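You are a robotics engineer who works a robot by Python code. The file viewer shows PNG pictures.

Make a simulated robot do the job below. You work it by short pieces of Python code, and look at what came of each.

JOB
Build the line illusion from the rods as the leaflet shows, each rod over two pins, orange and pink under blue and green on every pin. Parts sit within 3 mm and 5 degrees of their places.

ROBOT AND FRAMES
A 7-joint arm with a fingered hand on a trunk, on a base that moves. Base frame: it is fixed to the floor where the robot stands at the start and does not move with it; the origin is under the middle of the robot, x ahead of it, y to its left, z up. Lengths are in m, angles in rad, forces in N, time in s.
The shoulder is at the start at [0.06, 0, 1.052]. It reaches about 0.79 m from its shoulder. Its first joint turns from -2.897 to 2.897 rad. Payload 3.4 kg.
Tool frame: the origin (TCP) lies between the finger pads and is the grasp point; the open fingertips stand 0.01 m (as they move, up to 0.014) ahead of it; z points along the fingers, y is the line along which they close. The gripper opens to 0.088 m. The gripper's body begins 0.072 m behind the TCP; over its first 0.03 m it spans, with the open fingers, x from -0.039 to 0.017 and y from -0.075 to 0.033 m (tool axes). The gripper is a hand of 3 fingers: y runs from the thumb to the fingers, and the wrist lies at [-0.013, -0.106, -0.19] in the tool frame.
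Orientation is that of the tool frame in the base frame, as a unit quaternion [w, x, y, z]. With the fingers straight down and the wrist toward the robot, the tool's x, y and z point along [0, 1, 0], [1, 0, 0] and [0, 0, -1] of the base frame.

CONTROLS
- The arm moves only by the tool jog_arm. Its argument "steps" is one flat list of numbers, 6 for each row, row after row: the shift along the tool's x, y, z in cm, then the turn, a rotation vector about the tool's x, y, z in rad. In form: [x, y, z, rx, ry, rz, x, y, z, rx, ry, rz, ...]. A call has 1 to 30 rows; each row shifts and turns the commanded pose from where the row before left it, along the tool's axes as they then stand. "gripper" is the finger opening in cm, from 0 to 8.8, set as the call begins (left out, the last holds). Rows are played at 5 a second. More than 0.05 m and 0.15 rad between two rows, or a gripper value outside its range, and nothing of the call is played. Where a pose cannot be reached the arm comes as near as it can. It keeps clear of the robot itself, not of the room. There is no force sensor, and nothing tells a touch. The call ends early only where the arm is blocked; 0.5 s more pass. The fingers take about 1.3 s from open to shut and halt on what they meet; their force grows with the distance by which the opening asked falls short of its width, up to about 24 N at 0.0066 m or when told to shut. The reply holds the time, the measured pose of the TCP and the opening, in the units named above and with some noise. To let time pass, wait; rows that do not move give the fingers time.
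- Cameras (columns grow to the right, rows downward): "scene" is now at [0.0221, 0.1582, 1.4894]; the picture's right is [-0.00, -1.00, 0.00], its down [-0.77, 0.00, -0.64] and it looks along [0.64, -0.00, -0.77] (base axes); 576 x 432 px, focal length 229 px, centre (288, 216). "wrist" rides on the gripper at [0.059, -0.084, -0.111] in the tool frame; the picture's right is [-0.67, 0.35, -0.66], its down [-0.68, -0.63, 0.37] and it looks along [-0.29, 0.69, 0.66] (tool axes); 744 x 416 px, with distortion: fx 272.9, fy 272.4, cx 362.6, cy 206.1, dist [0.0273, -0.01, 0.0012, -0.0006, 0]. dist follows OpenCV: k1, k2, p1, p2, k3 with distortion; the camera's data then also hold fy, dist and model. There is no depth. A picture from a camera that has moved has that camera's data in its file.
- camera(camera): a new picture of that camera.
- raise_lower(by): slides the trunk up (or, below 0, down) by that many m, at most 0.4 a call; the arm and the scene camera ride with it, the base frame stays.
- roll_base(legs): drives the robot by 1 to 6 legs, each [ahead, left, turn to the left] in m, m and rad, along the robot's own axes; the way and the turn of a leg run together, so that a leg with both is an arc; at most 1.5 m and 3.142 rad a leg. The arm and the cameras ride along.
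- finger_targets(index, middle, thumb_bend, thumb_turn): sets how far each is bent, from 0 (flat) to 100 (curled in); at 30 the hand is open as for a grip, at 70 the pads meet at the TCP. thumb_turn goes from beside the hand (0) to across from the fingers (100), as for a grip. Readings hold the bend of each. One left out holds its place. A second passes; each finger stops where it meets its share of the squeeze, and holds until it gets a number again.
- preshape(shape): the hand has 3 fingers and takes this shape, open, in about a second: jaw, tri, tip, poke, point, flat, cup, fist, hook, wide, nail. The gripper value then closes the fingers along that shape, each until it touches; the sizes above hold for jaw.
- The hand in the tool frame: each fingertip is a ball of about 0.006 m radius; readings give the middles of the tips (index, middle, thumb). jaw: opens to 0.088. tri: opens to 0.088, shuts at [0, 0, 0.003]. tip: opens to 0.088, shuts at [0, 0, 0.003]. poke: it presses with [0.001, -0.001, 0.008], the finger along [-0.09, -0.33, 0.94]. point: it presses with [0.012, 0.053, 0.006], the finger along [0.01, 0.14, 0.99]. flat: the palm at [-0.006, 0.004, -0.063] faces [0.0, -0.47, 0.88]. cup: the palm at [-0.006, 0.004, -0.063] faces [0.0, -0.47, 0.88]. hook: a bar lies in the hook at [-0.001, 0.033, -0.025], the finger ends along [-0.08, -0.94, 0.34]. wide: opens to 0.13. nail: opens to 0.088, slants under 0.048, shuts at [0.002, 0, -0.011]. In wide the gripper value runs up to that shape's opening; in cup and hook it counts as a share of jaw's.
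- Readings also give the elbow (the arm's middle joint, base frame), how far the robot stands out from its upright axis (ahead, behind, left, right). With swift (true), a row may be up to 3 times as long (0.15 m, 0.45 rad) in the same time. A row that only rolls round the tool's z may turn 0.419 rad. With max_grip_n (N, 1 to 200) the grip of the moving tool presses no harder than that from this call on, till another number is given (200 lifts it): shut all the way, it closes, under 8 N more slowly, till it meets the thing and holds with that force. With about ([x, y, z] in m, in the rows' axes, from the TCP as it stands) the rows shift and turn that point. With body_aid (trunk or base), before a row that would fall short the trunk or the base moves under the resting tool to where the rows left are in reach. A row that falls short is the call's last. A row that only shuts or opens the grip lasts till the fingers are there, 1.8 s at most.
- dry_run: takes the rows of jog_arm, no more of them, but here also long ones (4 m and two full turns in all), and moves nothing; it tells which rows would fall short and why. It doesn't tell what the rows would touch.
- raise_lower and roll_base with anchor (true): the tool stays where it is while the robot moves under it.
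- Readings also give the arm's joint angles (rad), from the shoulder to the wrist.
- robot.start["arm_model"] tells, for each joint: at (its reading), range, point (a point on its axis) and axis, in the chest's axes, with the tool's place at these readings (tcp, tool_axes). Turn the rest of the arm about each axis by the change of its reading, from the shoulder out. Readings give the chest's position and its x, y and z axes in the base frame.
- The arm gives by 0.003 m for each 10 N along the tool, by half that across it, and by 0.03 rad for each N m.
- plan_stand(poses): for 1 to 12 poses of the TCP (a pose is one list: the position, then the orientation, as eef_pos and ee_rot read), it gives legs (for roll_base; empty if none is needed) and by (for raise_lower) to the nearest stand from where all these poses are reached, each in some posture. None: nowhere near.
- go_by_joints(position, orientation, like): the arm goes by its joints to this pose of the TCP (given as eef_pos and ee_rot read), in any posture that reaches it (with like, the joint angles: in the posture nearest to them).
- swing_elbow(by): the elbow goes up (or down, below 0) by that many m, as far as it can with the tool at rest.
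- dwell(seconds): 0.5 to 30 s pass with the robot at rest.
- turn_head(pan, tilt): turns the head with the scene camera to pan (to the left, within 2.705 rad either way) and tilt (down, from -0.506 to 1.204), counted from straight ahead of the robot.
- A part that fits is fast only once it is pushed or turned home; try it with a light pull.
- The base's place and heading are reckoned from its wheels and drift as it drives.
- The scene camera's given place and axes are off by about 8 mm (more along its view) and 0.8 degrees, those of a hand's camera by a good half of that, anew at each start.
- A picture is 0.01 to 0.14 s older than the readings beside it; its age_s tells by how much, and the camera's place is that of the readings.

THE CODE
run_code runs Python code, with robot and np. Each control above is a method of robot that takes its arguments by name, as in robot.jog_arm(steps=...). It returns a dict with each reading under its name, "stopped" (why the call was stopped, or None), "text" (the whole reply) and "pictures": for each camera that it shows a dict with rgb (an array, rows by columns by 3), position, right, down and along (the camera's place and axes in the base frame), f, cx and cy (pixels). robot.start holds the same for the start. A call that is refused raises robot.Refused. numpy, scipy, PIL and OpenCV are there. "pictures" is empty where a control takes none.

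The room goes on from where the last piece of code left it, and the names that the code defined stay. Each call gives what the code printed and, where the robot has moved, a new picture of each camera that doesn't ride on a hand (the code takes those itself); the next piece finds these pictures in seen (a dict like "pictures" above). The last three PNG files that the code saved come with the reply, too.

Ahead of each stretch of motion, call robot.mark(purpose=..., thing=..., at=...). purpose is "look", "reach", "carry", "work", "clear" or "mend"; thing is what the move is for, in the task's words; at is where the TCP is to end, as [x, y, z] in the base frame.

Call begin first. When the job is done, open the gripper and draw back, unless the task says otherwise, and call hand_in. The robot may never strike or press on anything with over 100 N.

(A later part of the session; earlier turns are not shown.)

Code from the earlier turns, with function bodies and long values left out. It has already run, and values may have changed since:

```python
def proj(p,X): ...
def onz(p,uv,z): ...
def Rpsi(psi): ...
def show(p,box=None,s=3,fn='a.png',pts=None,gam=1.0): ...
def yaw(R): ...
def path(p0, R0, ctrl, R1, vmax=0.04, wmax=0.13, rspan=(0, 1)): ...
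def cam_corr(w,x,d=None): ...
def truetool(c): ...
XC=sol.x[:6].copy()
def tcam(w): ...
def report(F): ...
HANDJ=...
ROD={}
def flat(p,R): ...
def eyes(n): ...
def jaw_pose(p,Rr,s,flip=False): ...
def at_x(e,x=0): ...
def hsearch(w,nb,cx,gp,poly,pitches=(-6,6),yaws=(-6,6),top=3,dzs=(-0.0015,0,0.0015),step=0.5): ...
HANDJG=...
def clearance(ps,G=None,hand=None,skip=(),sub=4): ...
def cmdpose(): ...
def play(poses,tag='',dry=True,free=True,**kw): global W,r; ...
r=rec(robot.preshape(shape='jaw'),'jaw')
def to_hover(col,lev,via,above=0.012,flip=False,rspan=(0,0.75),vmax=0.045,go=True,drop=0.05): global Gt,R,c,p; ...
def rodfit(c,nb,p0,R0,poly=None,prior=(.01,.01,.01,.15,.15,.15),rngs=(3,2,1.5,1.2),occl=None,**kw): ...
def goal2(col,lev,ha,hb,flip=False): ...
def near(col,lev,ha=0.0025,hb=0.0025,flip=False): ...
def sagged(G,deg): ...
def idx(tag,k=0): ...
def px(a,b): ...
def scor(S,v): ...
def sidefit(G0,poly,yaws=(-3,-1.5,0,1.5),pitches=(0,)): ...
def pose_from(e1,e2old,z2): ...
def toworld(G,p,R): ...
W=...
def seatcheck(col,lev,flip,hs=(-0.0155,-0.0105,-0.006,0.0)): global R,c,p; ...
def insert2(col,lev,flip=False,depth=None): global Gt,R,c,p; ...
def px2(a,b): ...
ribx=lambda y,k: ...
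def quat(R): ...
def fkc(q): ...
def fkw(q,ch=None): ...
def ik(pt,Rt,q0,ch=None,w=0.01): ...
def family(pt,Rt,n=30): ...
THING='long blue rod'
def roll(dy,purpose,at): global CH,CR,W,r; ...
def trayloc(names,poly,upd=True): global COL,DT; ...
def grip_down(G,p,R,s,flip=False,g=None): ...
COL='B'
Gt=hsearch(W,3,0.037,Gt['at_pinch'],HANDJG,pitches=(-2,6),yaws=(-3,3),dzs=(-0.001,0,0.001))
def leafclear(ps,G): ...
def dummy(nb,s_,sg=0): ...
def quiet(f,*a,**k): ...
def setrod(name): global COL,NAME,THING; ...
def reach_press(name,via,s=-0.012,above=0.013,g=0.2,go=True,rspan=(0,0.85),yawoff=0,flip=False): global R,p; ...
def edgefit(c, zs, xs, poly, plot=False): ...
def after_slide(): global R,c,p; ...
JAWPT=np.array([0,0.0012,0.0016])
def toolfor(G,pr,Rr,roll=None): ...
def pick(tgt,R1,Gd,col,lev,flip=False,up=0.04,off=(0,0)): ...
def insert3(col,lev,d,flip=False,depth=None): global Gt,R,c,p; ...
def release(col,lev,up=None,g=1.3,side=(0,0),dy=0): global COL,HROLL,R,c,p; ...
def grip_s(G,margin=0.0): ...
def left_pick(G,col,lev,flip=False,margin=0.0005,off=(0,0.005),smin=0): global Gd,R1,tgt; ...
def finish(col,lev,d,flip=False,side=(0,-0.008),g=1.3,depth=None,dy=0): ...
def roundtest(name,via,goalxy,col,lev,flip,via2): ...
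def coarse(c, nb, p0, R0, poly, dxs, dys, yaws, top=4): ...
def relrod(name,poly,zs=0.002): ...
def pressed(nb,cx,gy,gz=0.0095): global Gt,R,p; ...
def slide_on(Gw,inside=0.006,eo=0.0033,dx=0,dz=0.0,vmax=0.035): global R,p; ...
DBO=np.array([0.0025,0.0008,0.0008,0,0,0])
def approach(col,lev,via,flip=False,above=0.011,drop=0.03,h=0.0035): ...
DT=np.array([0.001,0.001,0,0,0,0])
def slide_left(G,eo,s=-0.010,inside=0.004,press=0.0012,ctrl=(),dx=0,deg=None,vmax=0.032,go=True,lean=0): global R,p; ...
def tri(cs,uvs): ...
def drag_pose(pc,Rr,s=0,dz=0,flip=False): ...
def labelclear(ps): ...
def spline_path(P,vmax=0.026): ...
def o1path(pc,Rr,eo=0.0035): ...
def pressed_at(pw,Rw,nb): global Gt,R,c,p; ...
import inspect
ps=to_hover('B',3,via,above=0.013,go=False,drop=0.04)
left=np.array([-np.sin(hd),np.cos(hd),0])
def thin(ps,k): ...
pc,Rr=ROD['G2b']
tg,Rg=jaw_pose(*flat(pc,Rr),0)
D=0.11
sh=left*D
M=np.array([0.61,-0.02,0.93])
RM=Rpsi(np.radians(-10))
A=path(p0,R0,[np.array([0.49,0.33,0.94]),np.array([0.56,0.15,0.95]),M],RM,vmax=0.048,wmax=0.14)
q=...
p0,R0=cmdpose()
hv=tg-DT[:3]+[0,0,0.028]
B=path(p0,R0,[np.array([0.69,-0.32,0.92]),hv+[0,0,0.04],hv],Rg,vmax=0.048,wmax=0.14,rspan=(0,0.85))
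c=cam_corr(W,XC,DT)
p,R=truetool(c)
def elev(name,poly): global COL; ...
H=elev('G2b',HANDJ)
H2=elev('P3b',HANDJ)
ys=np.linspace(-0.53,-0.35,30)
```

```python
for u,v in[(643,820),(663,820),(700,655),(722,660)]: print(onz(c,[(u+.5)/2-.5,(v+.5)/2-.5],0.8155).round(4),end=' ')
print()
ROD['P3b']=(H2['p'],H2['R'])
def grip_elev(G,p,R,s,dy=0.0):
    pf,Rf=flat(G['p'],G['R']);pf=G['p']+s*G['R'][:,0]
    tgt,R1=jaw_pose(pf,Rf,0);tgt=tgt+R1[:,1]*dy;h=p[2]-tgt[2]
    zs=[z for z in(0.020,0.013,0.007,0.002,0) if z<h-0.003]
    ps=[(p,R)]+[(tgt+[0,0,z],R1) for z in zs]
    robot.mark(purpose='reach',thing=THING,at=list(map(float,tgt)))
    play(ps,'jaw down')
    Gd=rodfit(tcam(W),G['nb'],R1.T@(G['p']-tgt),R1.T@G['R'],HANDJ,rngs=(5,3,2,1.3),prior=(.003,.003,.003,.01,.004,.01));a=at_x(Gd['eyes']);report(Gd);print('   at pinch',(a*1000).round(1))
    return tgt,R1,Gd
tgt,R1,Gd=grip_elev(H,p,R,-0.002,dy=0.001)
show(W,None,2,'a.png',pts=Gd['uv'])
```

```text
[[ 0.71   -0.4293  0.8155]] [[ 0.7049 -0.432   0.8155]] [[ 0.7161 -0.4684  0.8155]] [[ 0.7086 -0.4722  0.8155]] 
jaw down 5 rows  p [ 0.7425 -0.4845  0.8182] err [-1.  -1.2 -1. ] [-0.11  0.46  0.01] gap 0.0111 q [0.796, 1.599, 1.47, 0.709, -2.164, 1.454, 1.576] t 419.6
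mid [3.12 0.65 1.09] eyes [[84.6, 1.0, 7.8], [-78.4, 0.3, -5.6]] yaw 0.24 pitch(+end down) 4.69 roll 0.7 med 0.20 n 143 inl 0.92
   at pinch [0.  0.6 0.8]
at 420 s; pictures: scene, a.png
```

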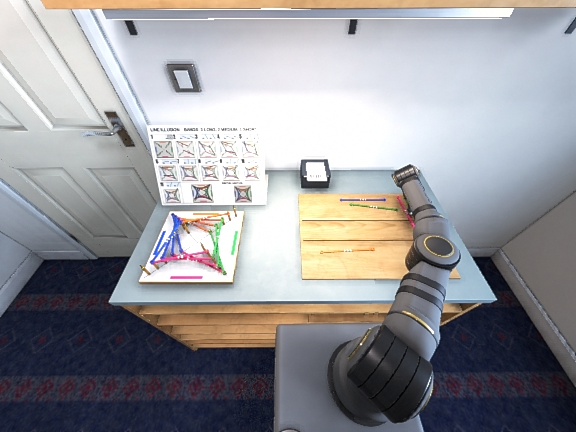

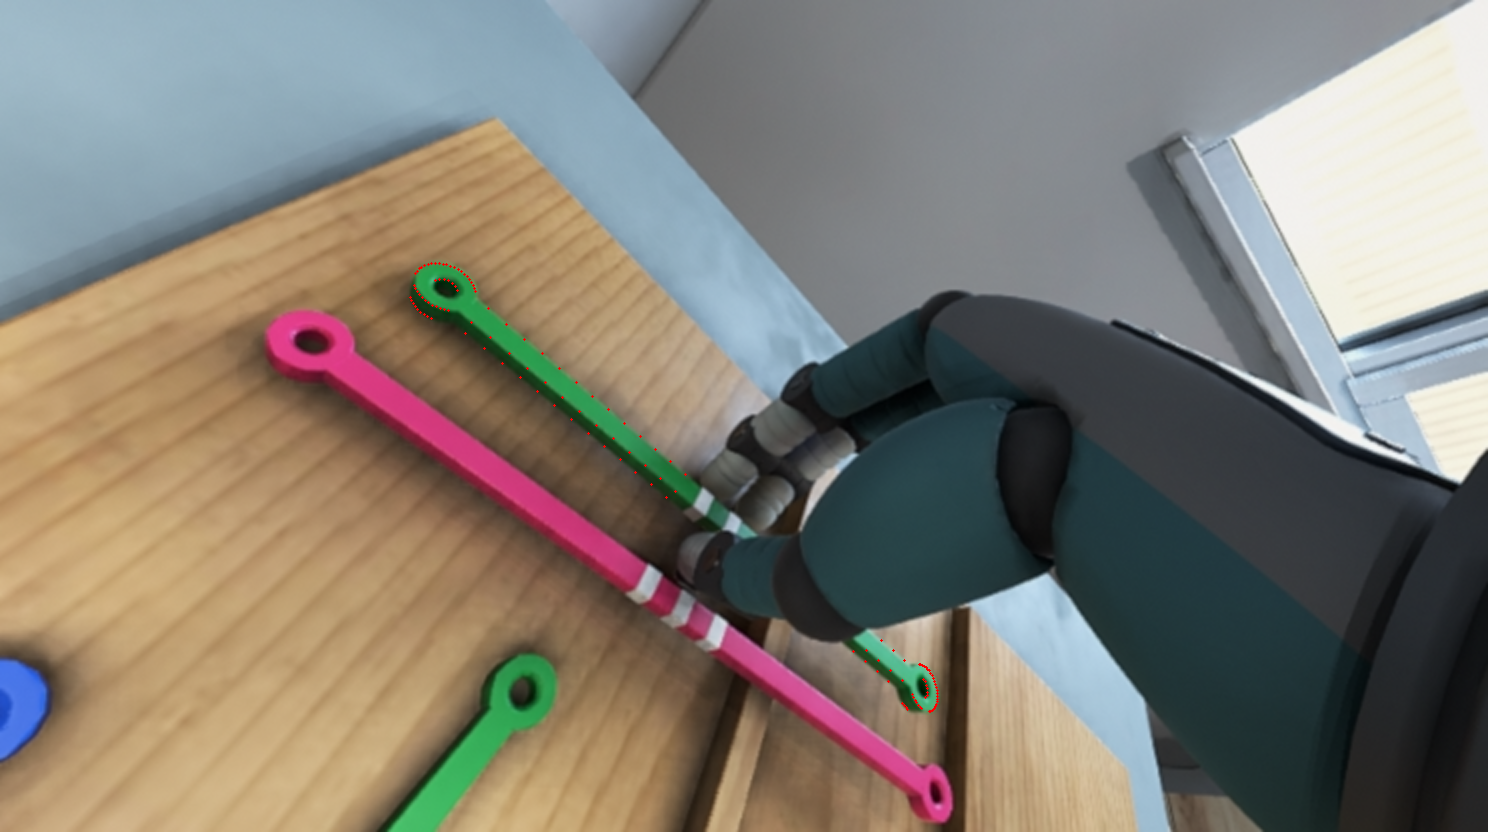

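```python
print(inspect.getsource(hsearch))
def pick_elev(tgt,R1,Gd,col,lev,up=0.04,off=(0,0)):
    global Gt
    nb=Gd['nb'];a=at_x(Gd['eyes']);d=(a-JAWPT)*[0,1,1];d=np.where(abs(d)>0.0005,np.clip(d,-0.002,0.002),0);t2=tgt+R1@d
    play([(tgt,R1)]+[(t2,R1)]*4,'close',gripper=0.25,max_grip_n=9)
    Gt=hsearch(W,nb,Gd['p'][0],JAWPT,HANDJG,pitches=(2,7),yaws=(-3,4))
    assert Gt['inl']>0.6 and abs(Gt['at_pinch'][1]-JAWPT[1])<0.003
    robot.mark(purpose='carry',thing=THING,at=list(map(float,toolfor(Gt,*goal2(col,lev,-0.01,-0.01))[0])))
    ps=[(t2,R1),(t2+[0,0,0.004],R1),(t2+[0,0,0.014],R1),(t2+[off[0]*.4,off[1]*.4,up*0.75],R1),(t2+[off[0],off[1],up],R1)]
    play(ps,'lift');Gt=hsearch(W,nb,Gt['p'][0],JAWPT,HANDJG,pitches=(-2,10),yaws=(-4,4),dzs=(-0.001,0,0.001));ROD.pop(NAME,None)
pick_elev(tgt,R1,Gd,'G',3,off=(-0.005,0.003))
show(W,None,2,'a.png',pts=Gt['uv'])
via=[(0.68,-0.4,0.93),(0.6,-0.1,0.95),(0.56,0.15,0.955)]
ps=to_hover('G',3,via,above=0.013,go=False,drop=0.04,rspan=(0,0.87));leafclear(ps,Gt);labelclear(ps)
for h in(-0.006,-0.0075):
    b=toolfor(Gt,*goal2('G',3,h,h));print(h,end='');clearance([b,b])
```

```text
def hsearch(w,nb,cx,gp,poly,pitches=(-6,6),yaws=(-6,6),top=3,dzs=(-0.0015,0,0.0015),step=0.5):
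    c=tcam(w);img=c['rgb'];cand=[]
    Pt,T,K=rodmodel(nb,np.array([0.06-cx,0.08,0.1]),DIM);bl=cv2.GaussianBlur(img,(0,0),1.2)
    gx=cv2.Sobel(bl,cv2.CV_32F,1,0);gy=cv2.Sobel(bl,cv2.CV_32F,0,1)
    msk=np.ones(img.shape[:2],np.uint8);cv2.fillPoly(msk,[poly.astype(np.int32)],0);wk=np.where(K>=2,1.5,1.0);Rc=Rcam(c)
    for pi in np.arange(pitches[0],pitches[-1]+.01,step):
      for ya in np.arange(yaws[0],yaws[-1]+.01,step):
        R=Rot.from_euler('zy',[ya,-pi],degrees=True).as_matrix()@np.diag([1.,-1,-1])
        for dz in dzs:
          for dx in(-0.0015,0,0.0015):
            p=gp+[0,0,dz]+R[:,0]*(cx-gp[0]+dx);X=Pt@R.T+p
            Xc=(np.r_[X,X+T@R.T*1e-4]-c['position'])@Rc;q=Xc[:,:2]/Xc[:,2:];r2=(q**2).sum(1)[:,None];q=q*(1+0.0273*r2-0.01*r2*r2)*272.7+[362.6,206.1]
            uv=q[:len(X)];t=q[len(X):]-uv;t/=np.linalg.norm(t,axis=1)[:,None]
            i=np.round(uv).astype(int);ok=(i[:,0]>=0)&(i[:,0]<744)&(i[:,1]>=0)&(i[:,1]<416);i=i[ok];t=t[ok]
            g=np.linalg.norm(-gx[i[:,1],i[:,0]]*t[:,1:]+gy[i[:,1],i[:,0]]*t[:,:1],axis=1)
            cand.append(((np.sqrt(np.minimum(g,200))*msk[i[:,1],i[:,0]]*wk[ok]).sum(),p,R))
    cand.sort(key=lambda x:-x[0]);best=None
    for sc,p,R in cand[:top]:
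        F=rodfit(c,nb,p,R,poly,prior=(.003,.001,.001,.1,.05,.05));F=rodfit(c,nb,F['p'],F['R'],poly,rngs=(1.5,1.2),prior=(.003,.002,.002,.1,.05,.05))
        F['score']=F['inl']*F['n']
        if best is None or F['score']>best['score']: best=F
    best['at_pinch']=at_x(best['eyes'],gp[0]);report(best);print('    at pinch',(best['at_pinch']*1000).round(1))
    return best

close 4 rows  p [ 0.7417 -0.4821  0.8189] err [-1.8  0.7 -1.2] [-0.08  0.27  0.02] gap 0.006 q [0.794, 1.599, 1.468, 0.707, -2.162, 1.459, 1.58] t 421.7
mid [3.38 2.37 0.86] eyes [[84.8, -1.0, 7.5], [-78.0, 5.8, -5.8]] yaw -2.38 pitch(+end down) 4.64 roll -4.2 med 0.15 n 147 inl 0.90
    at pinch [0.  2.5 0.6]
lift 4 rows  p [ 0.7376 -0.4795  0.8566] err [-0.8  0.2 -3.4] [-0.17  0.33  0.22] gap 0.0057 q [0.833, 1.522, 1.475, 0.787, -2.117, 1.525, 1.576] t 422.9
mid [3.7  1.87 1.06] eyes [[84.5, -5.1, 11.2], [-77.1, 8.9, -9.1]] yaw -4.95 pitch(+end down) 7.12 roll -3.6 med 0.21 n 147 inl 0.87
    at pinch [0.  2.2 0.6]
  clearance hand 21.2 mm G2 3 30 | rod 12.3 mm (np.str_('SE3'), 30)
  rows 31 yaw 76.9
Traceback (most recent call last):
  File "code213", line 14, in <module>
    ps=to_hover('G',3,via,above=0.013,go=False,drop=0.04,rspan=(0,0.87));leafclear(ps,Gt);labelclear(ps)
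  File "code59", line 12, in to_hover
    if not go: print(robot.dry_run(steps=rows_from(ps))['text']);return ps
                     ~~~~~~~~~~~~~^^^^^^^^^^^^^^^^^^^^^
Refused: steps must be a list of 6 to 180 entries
at 423 s; pictures: scene, a.png
```

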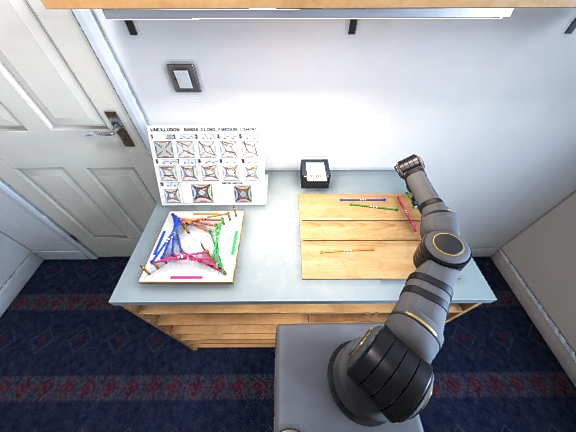

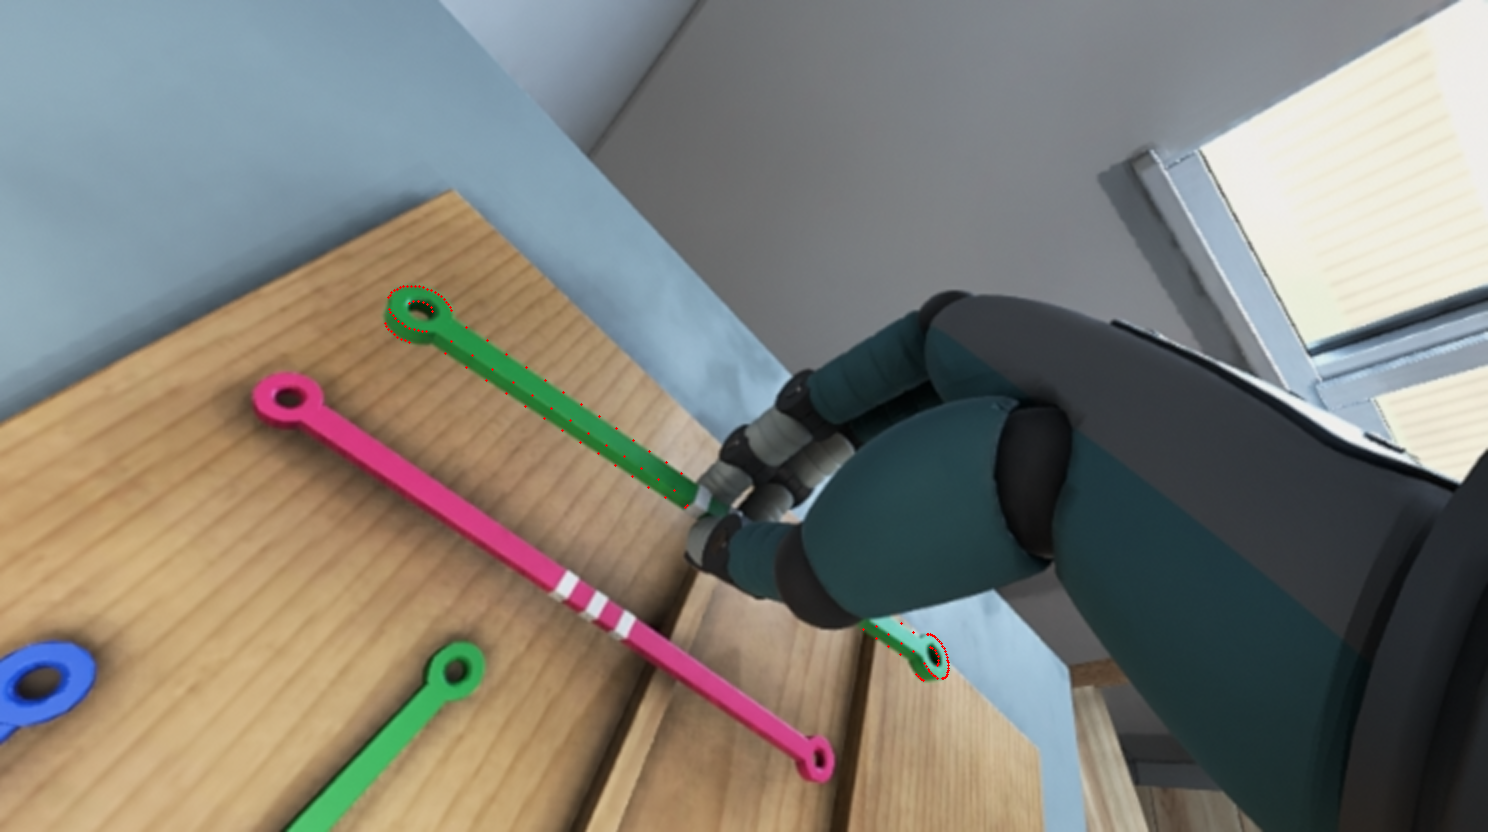

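```python
via=[(0.68,-0.4,0.925),(0.6,-0.1,0.95),(0.56,0.15,0.955)]
ps=to_hover('G',3,via,above=0.014,go=False,drop=0.04,rspan=(0,0.92));leafclear(ps,Gt);labelclear(ps)
for h in(-0.006,-0.0075):
    b=toolfor(Gt,*goal2('G',3,h,h));print(h,end='');clearance([b,b])
q=np.array(r['joint angles'])
for i,(x,y) in enumerate(ps):
    q,e=ik(x,y,q)
    if i%3==0: print(x.round(3),round(yaw(y)),q.round(2),round(e,4))
```

```text
clearance hand 22.2 mm G2 3 29 | rod 13.3 mm (np.str_('SE3'), 29)
  rows 30 yaw 76.9
every row is in reach
fingertips at the last pose, as now bent (base frame): [[0.548, 0.222, 0.881], [0.562, 0.221, 0.88], [0.55, 0.208, 0.882]]
  ahead of the leaflet foot by 89 mm
  hand clear of box and label by 178.8 mm
-0.006  clearance hand 2.3 mm G2 3 0 
-0.0075  clearance hand 0.9 mm G2 3 0 
[ 0.737 -0.48   0.859] -84 [ 0.83  1.54  1.47  0.79 -2.12  1.51  1.58] 0.0
[ 0.722 -0.453  0.875] -76 [ 1.    1.49  1.5   1.13 -2.11  1.54  1.6 ] 0.0
[ 0.697 -0.395  0.895] -61 [ 1.16  1.45  1.55  1.51 -2.07  1.54  1.56] 0.0
[ 0.669 -0.309  0.913] -39 [ 1.24  1.43  1.64  1.83 -2.02  1.48  1.43] 0.0
[ 0.643 -0.217  0.925] -17 [ 1.22  1.45  1.71  2.   -1.95  1.4   1.26] 0.0
[ 0.62  -0.125  0.932] 5 [ 1.1   1.47  1.75  2.05 -1.87  1.32  1.06] 0.0
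[ 0.598 -0.032  0.936] 27 [ 0.9   1.5   1.76  1.99 -1.79  1.23  0.82] 0.0
[0.579 0.061 0.935] 49 [ 0.64  1.54  1.76  1.81 -1.68  1.16  0.5 ] 0.0
[0.563 0.146 0.928] 69 [ 0.35  1.6   1.78  1.52 -1.56  1.14  0.12] 0.0
[0.552 0.208 0.912] 77 [ 0.11  1.62  1.77  1.28 -1.52  1.12 -0.05] 0.0
[0.551 0.215 0.886] 77 [ 0.1   1.66  1.74  1.26 -1.55  1.08 -0.06] 0.0
at 423 s; pictures: scene
```

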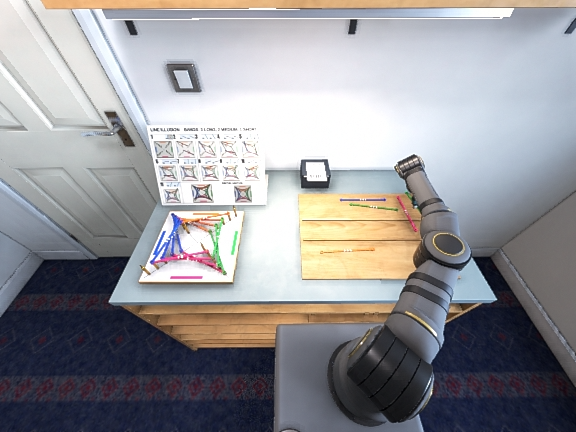

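```python
d=to_hover('G',3,via,above=0.016,drop=0.04,rspan=(0,0.92))
show(W,None,2,'a.png',pts=np.r_[Gt['uv'],c['uvb']])
```

```text
clearance hand 24.2 mm G2 3 29 | rod 15.3 mm (np.str_('SE3'), 29)
  rows 30 yaw 76.9
G3 hover 30 rows  p [0.5524 0.2138 0.8842] err [ 1.  -1.  -3.9] [0.32 0.02 0.34] gap 0.0047 q [0.093, 1.642, 1.724, 1.253, -1.529, 1.072, -0.056] t 430.2
mid [3.53 2.22 1.68] eyes [[84.8, -1.6, 9.2], [-77.8, 6.1, -5.8]] yaw -2.71 pitch(+end down) 5.25 roll -1.1 med 0.17 n 149 inl 0.85
    at pinch [0.  2.4 1.4]
  board d [ 1.6  1.   2.4 -2.9  0.8 -2. ] n 249 med 0.14 inl 0.93
  eye-pin (along, across, underside over tip) +end [-0.3 -3.  15.5]  -end [-0.3  4.6 10.1]
at 430 s; pictures: scene, a.png
```

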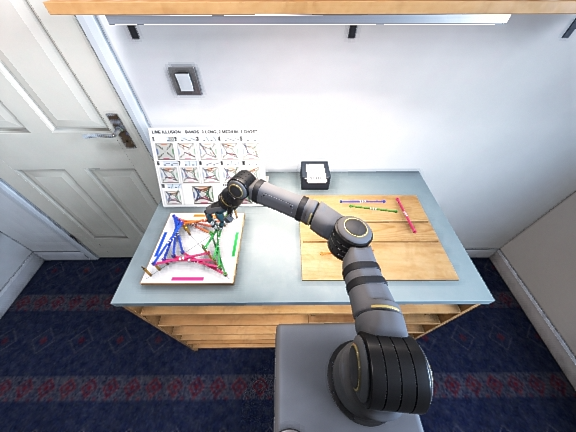

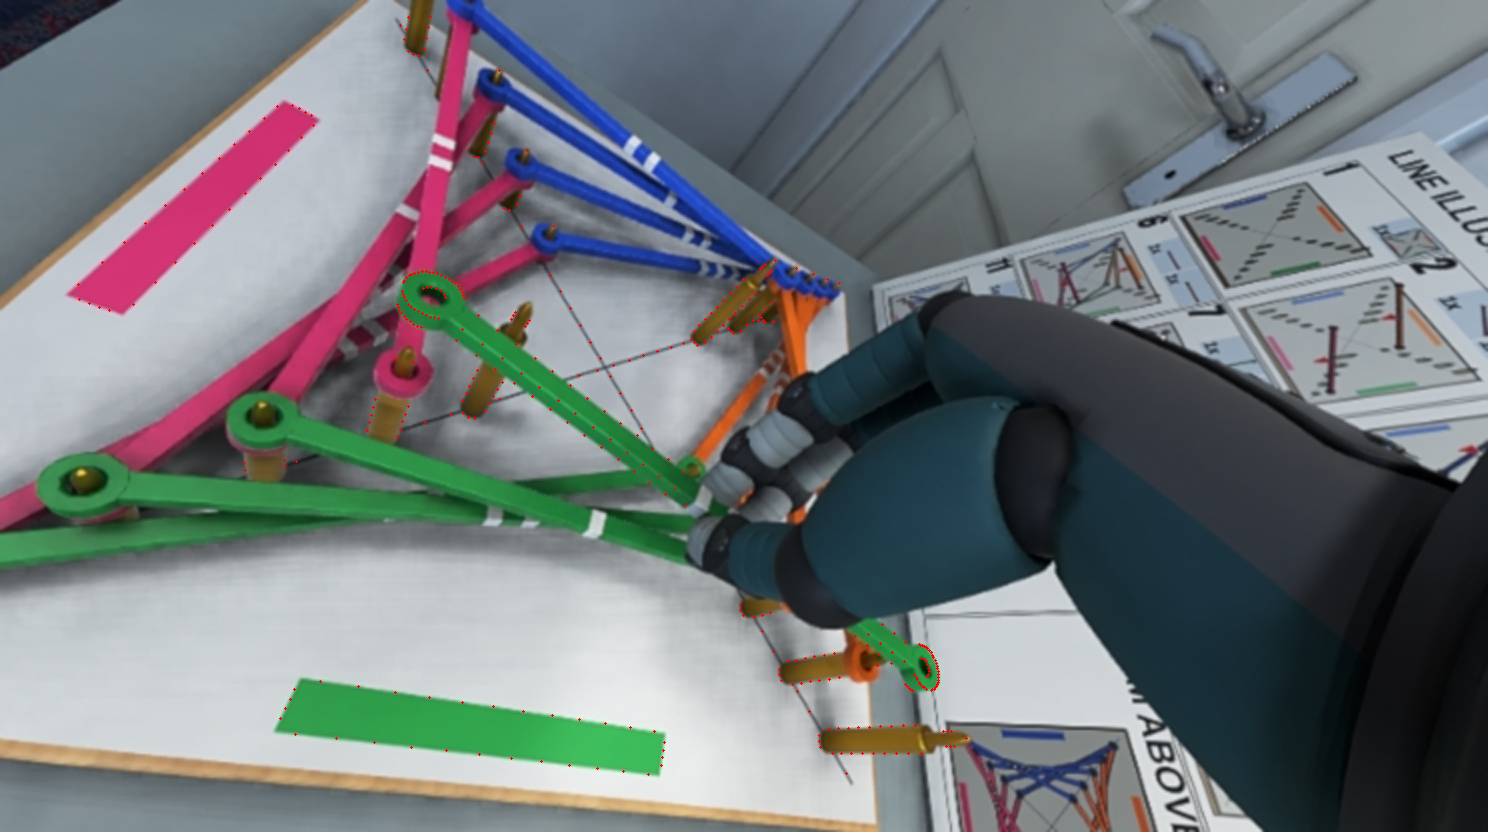

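```python
d=near('G',3,0.0035,0.0035)
show(W,(120,40,580,416),3,'a.png',pts=np.r_[Gt['uv'],c['uvb']],gam=0.7)
for h in(-0.006,-0.0075):
    b=toolfor(Gt,*goal2('G',3,h,h));print(h,end='');clearance([b,b])
```

```text
G3 near 2 rows  p [0.5518 0.2155 0.8762] err [-1.9  0.3 -0.9] [-0.38 -0.22 -0.35] gap 0.0049 q [0.101, 1.658, 1.709, 1.271, -1.539, 1.04, -0.11] t 431.3
mid [2.94 1.15 0.68] eyes [[84.3, -3.4, 7.0], [-78.4, 5.7, -5.6]] yaw -3.22 pitch(+end down) 4.44 roll 0.4 med 0.19 n 144 inl 0.90
    at pinch [0.  1.3 0.5]
  board d [ 1.9  0.6  1.  -2.2  2.  -4.9] n 246 med 0.15 inl 0.92
  eye-pin (along, across, underside over tip) +end [-0.5  1.3  5.2]  -end [-0.7 -0.3  3.3]
-0.006  clearance hand 2.8 mm G2 3 0 
-0.0075  clearance hand 1.3 mm G2 3 0
at 431 s; pictures: scene, a.png
```

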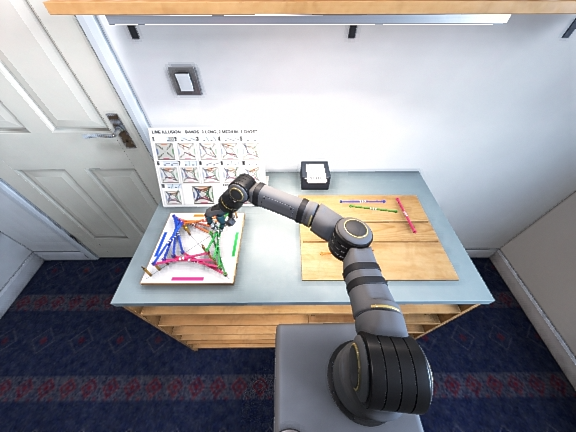

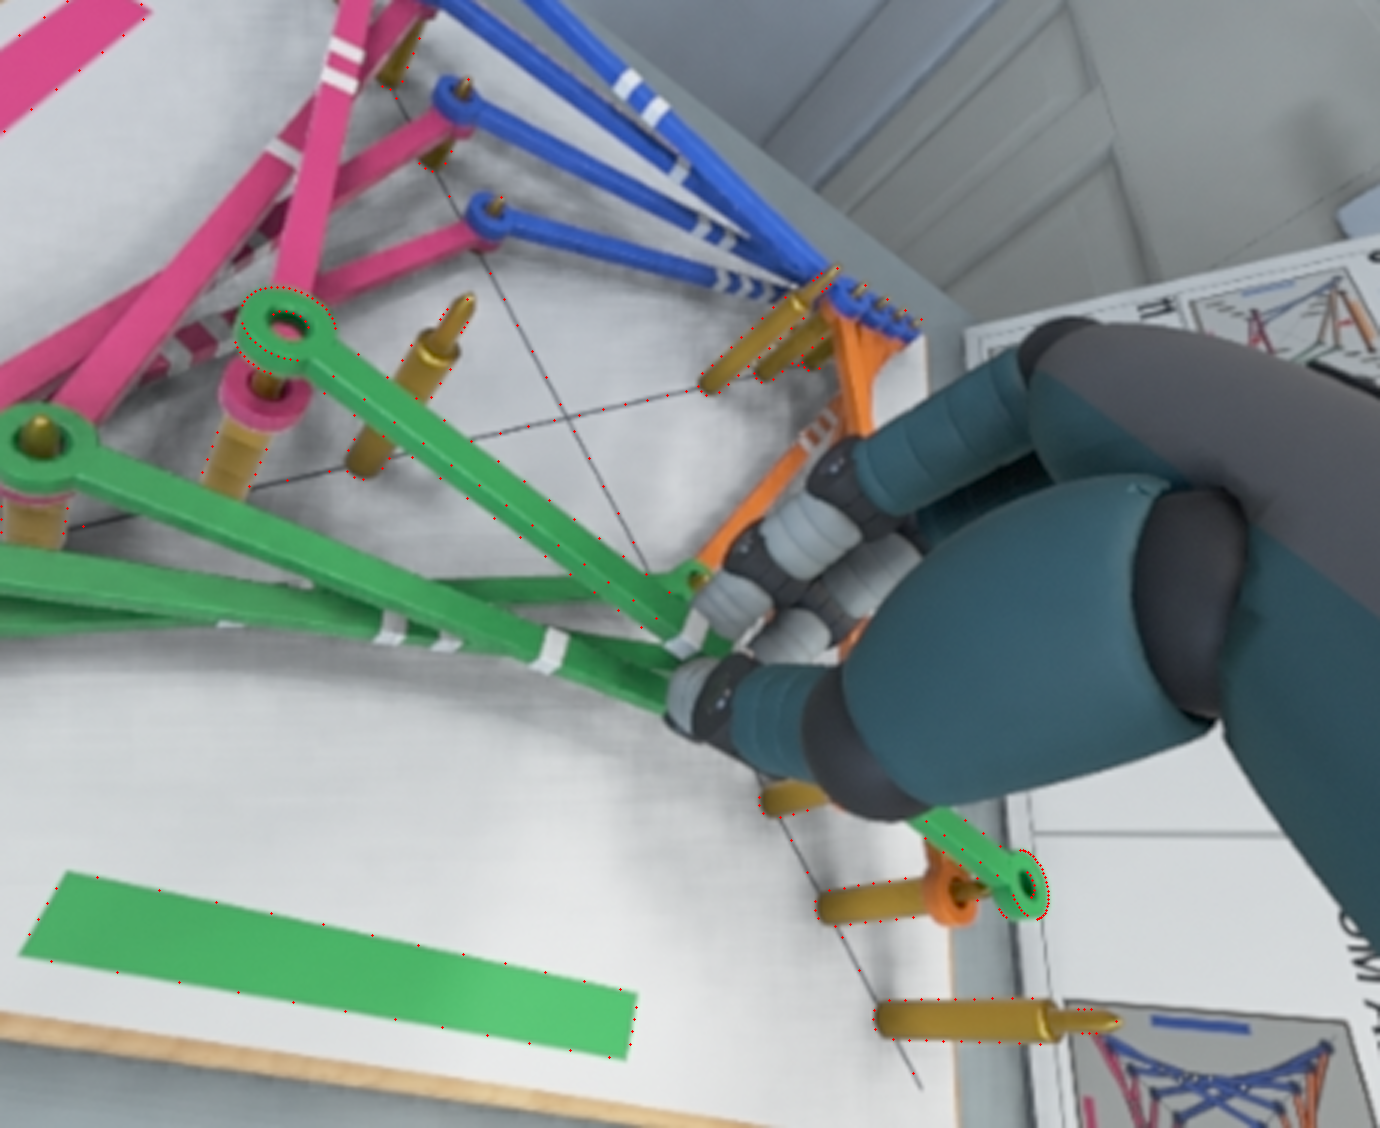

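```python
d,G=finish('G',3,d,side=(0.002,-0.008),depth=0.0072,g=1.2)
```

```text
G3 insert 6 rows  p [0.5505 0.2152 0.8648] err [-2.8 -1.  -0.7] [ 0.15 -0.04 -0.18] gap 0.0058 q [0.103, 1.662, 1.679, 1.285, -1.562, 1.018, -0.086] t 432.9
  board d [ 2.1  0.9  1.2 -2.6 -0.6 -3.7] n 237 med 0.15 inl 0.89
   inl 0.86 n 132
  eye-pin (along, across, underside over tip) +end [ 0.5  0.5 -6.3]  -end [ 0.3  0.4 -6.8]
  clearance hand 18.2 mm G2 3 0 
release 4 rows  p [0.5521 0.2073 0.8944] err [-0.9 -0.9  0.4] [ 0.25 -0.15  0.14] gap 0.0133 q [0.122, 1.618, 1.724, 1.299, -1.532, 1.073, -0.084] t 434.9
  board d [ 2.9  1.4  0.9 -0.9  0.  -4. ] n 244 med 0.15 inl 0.93
  placed G 3 eye errors mm [[0.4, 0.4, 1.2], [0.2, 0.4, 1.1]] n 140 inl 0.86
at 435 s; pictures: scene, a.png, b.png
```

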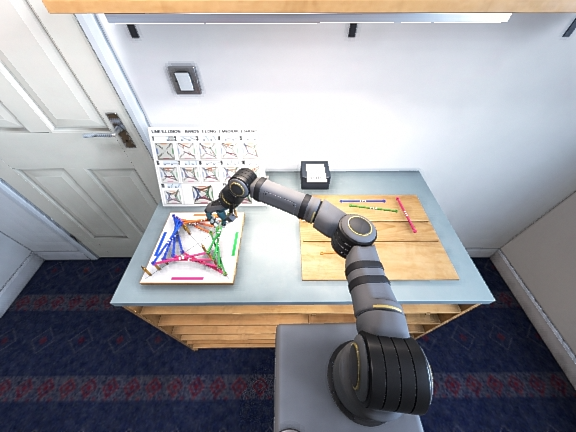

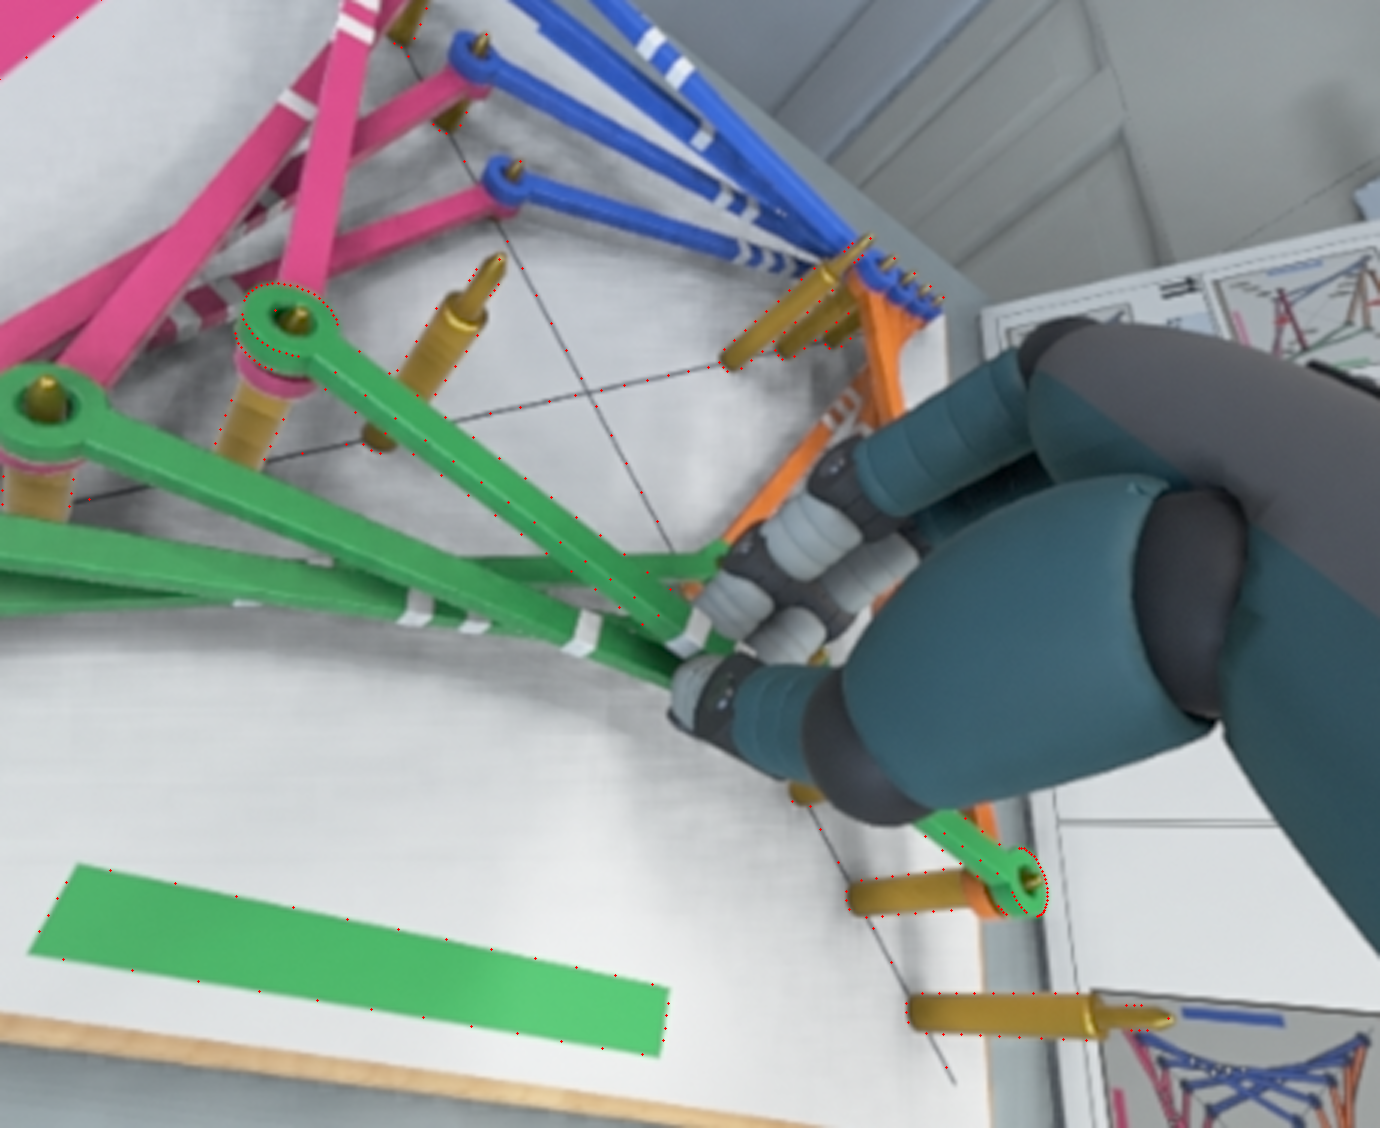

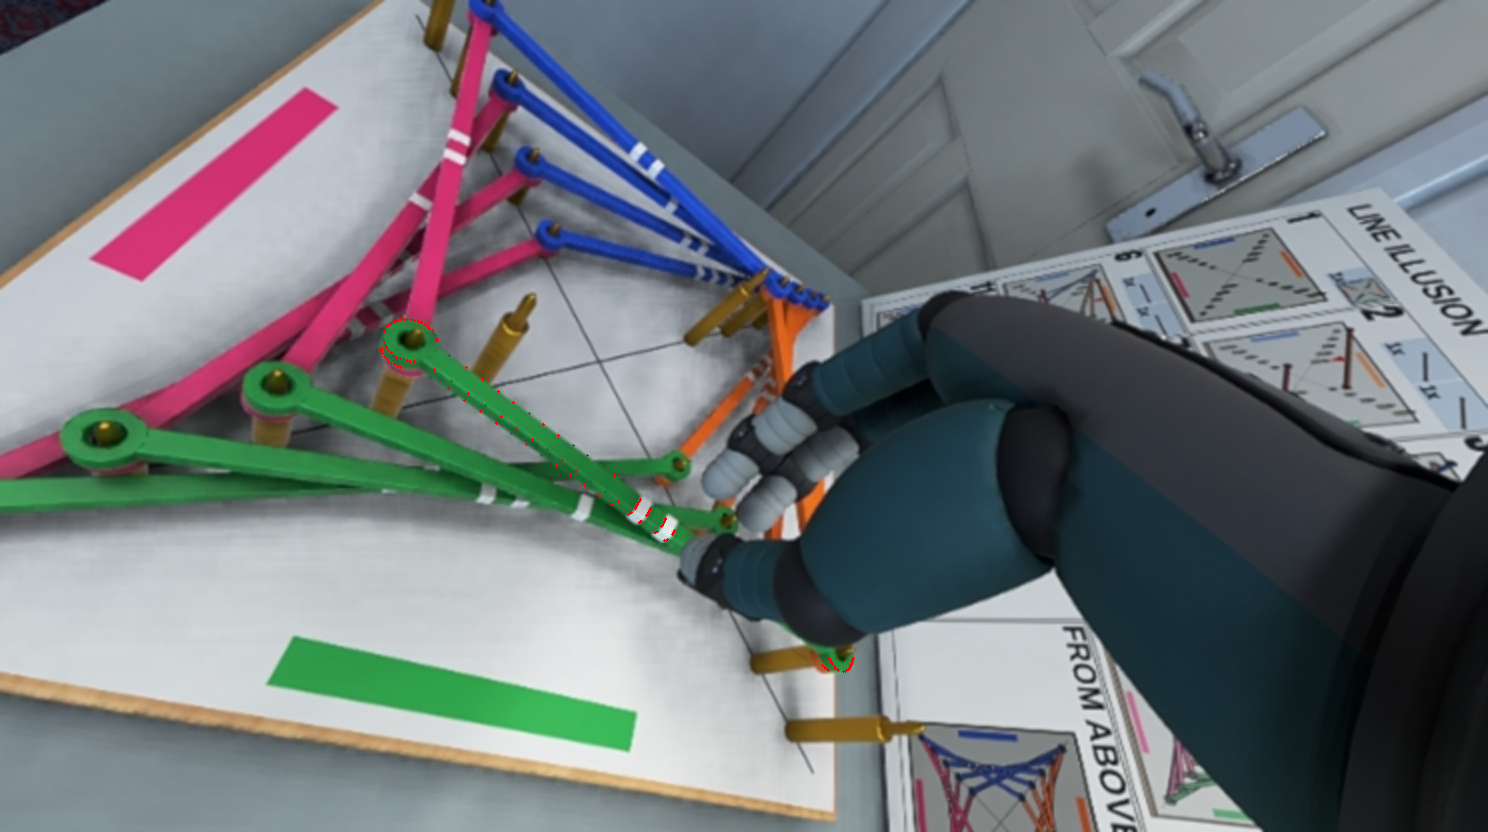

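```python
via1=[(0.56,0.12,0.925),(0.57,-0.05,0.92)];via=[(0.55,0.03,0.925),(0.57,0.12,0.96),(0.58,0.22,0.96)]
roundtest('O3b',via1,(0.528,-0.07),'O',4,False,via)
G=reach_press('O3b',via1,s=-0.010,above=0.012)
show(W,None,2,'a.png',pts=G['uv'])
ps,rp=slide_left(G,0.004,inside=0.007,dx=0.004,vmax=0.034,go=False);print(rp[-1][0])
```

```text
clearance hand 20.1 mm G3 3 0 
15 every row is in reach
fingertips at the last pose, as now bent (base frame): [[0.564, -0.228, 0.831], [0.567, -0.243, 0.831], [0.542, -0.237, 0.832]]
14 every row is in reach
fingertips at the last pose, as now bent (base frame): [[0.599, 0.294, 0.871], [0.608, 0.282, 0.871], [0.583, 0.277, 0.872]]
  clearance hand 20.1 mm G3 3 0 
O3b hover 14 rows  p [ 0.552  -0.2344  0.833 ] err [-1.8 -0.7  0.2] [-0.08 -0.01  0.04] gap 0.0037 q [1.648, 1.604, 1.471, 2.396, -2.135, 1.058, 0.846] t 438.8
   O3b off map [ 0.2 -1.6 -0.1] n 220 inl 0.87
mid [ 547.86 -225.23  810.83] eyes [[533.3, -137.8, 810.8], [562.4, -312.6, 810.8]] yaw 99.44 pitch(+end down) -0.00 roll -0.9 med 0.15 n 220 inl 0.87
  rod clear 169.3 mm of P3b | press point 213.5 mm from G3a
every row is in reach
fingertips at the last pose, as now bent (base frame): [[0.54, -0.074, 0.825], [0.542, -0.088, 0.824], [0.526, -0.081, 0.826]]
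[ 0.5263 -0.0717  0.8108]
at 439 s; pictures: scene, a.png
```

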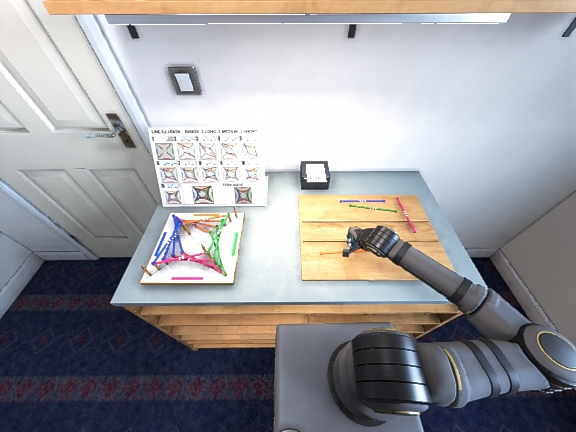

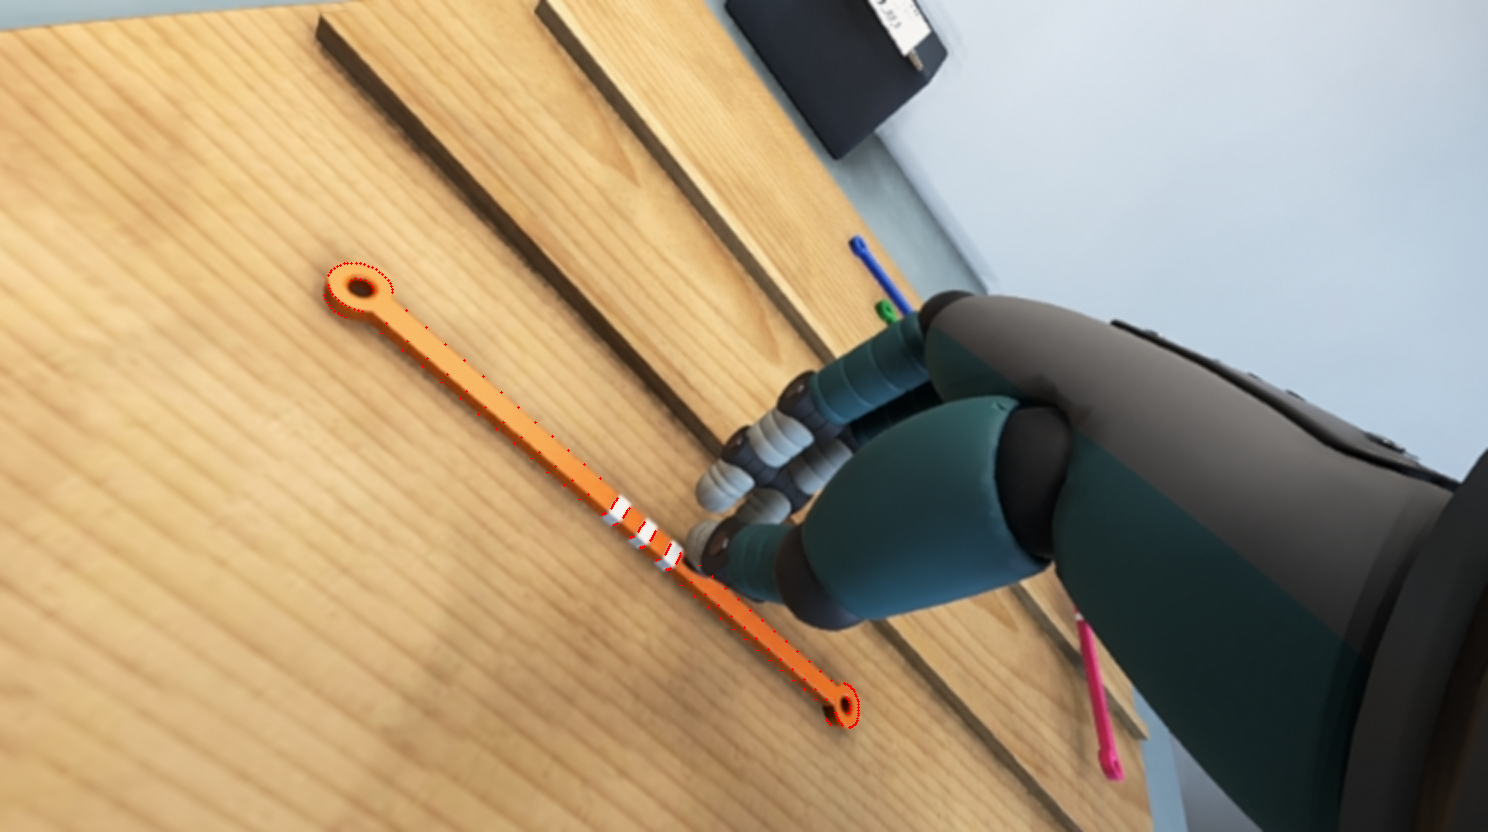

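```python
G=slide_left(G,0.003,inside=0.007,dx=0.004,vmax=0.034)
```

```text
rod clear 169.3 mm of P3b | press point 213.5 mm from G3a
O3b slide 13 rows  p [ 0.5343 -0.0815  0.8287] err [0.7 0.1 0.1] [ 0.01 -0.04  0.09] gap 0.0032 q [1.096, 1.712, 1.47, 2.393, -2.36, 1.414, 1.3] t 441.9
   O3b off map [0.3 2.8 0.2] n 220 inl 0.96
   edge offset 3.0 mm, n 40, spread 0.1
mid [526.81 -69.9  811.11] eyes [[512.5, 17.5, 811.2], [541.1, -157.3, 811.0]] yaw 99.31 pitch(+end down) 0.09 roll -1.5 med 0.16 n 220 inl 0.96
   middle inside the edge by 4.3 mm
at 442 s; pictures: scene, a.png
```

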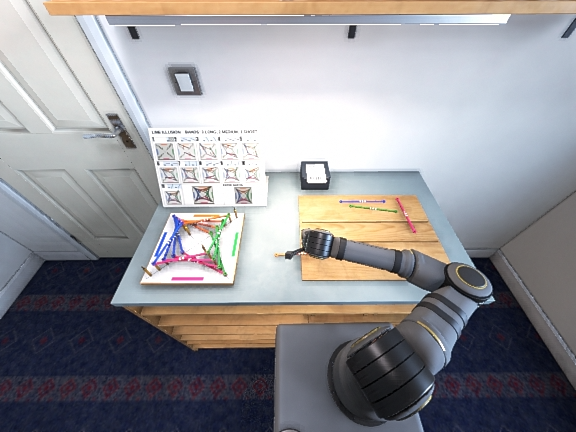

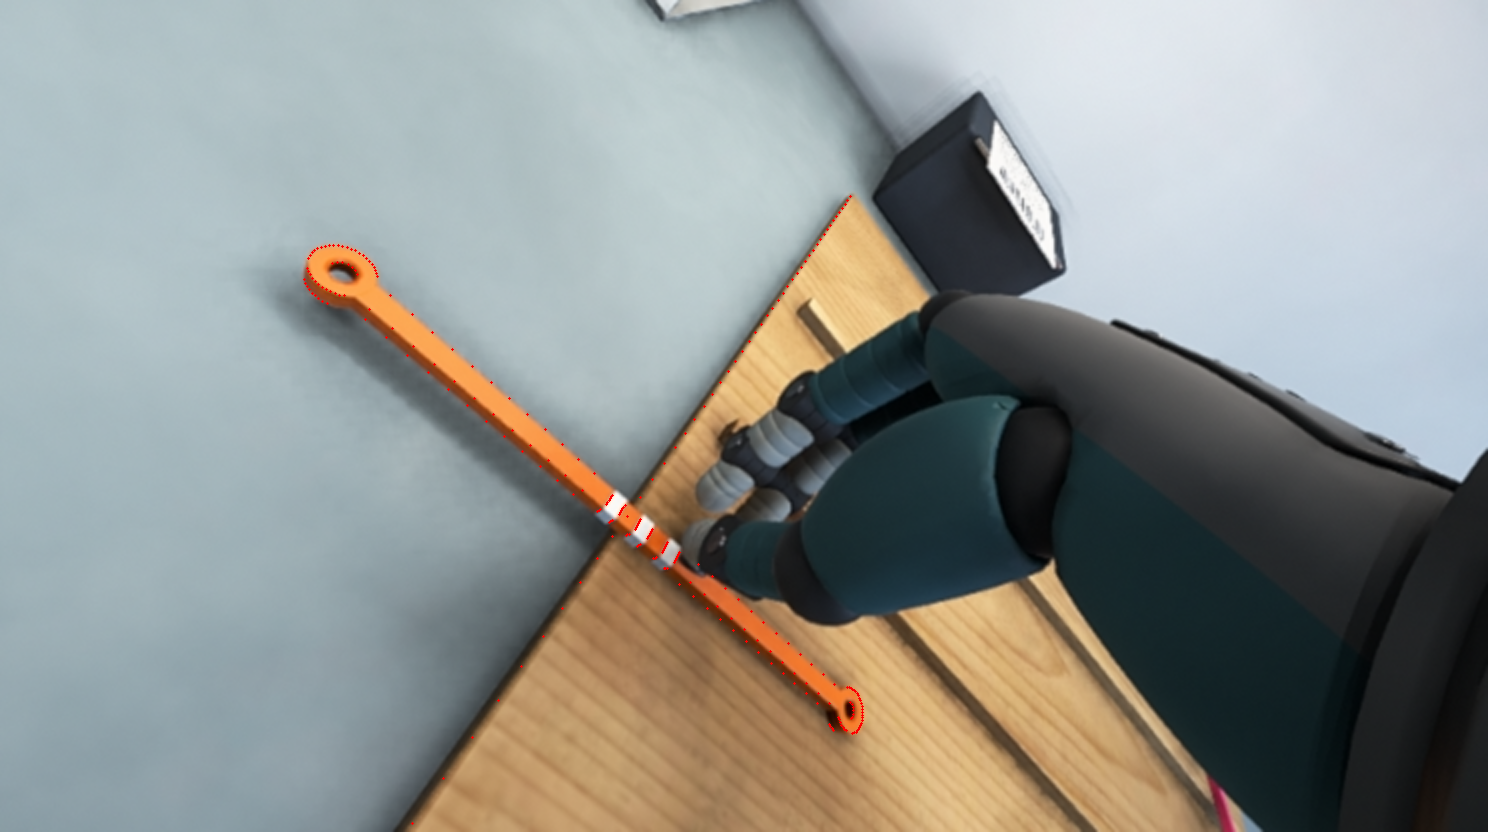

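```python
left_pick(G,'O',4)
via=[(0.535,0.02,0.925),(0.56,0.11,0.96),(0.58,0.21,0.96)]
ps=to_hover('O',4,via,above=0.013,go=False,drop=0.05);leafclear(ps,Gt)
show(W,None,2,'a.png',pts=Gt['uv'])
```

```text
jaw down 5 rows  p [ 0.5206 -0.0503  0.8121] err [-1.6 -1.3 -0.6] [ 0.08 -0.12 -0.19] gap 0.0142 q [0.962, 1.723, 1.415, 2.372, -2.424, 1.459, 1.417] t 443.3
   at pinch [0.  1.2 1.2] inl 0.96 147
mid [-22.56   1.23   1.29] eyes [[66.0, 1.1, 0.9], [-111.2, 1.3, 1.7]] yaw -0.06 pitch(+end down) -0.26 roll 1.2 med 0.13 n 147 inl 0.96
close 4 rows  p [ 0.5206 -0.0503  0.812 ] err [-1.6 -1.4 -0.7] [ 0.09 -0.11 -0.21] gap 0.0048 q [0.962, 1.723, 1.415, 2.372, -2.424, 1.459, 1.417] t 445.2
mid [-22.07   1.2    0.73] eyes [[66.5, 1.6, 0.4], [-110.7, 0.8, 1.1]] yaw 0.27 pitch(+end down) -0.23 roll -1.4 med 0.15 n 154 inl 0.94
    at pinch [0.  1.3 0.6]
lift 4 rows  p [ 0.5199 -0.0452  0.8534] err [-2.2 -1.3  0.7] [-0.12 -0.05 -0.18] gap 0.0047 q [0.934, 1.689, 1.564, 2.382, -2.295, 1.534, 1.389] t 446.6
mid [-22.22   0.82   1.59] eyes [[66.3, 4.2, -0.0], [-110.7, -2.5, 3.2]] yaw 2.16 pitch(+end down) -1.04 roll -0.4 med 0.15 n 155 inl 0.97
    at pinch [0.  1.7 1.2]
  clearance hand 28.1 mm O3 3 11 | rod 12.3 mm (np.str_('NE4'), 11)
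  rows 12 yaw 34.6
every row is in reach
fingertips at the last pose, as now bent (base frame): [[0.594, 0.289, 0.893], [0.602, 0.278, 0.893], [0.585, 0.277, 0.894]]
  ahead of the leaflet foot by 71 mm
at 447 s; pictures: scene, a.png
```

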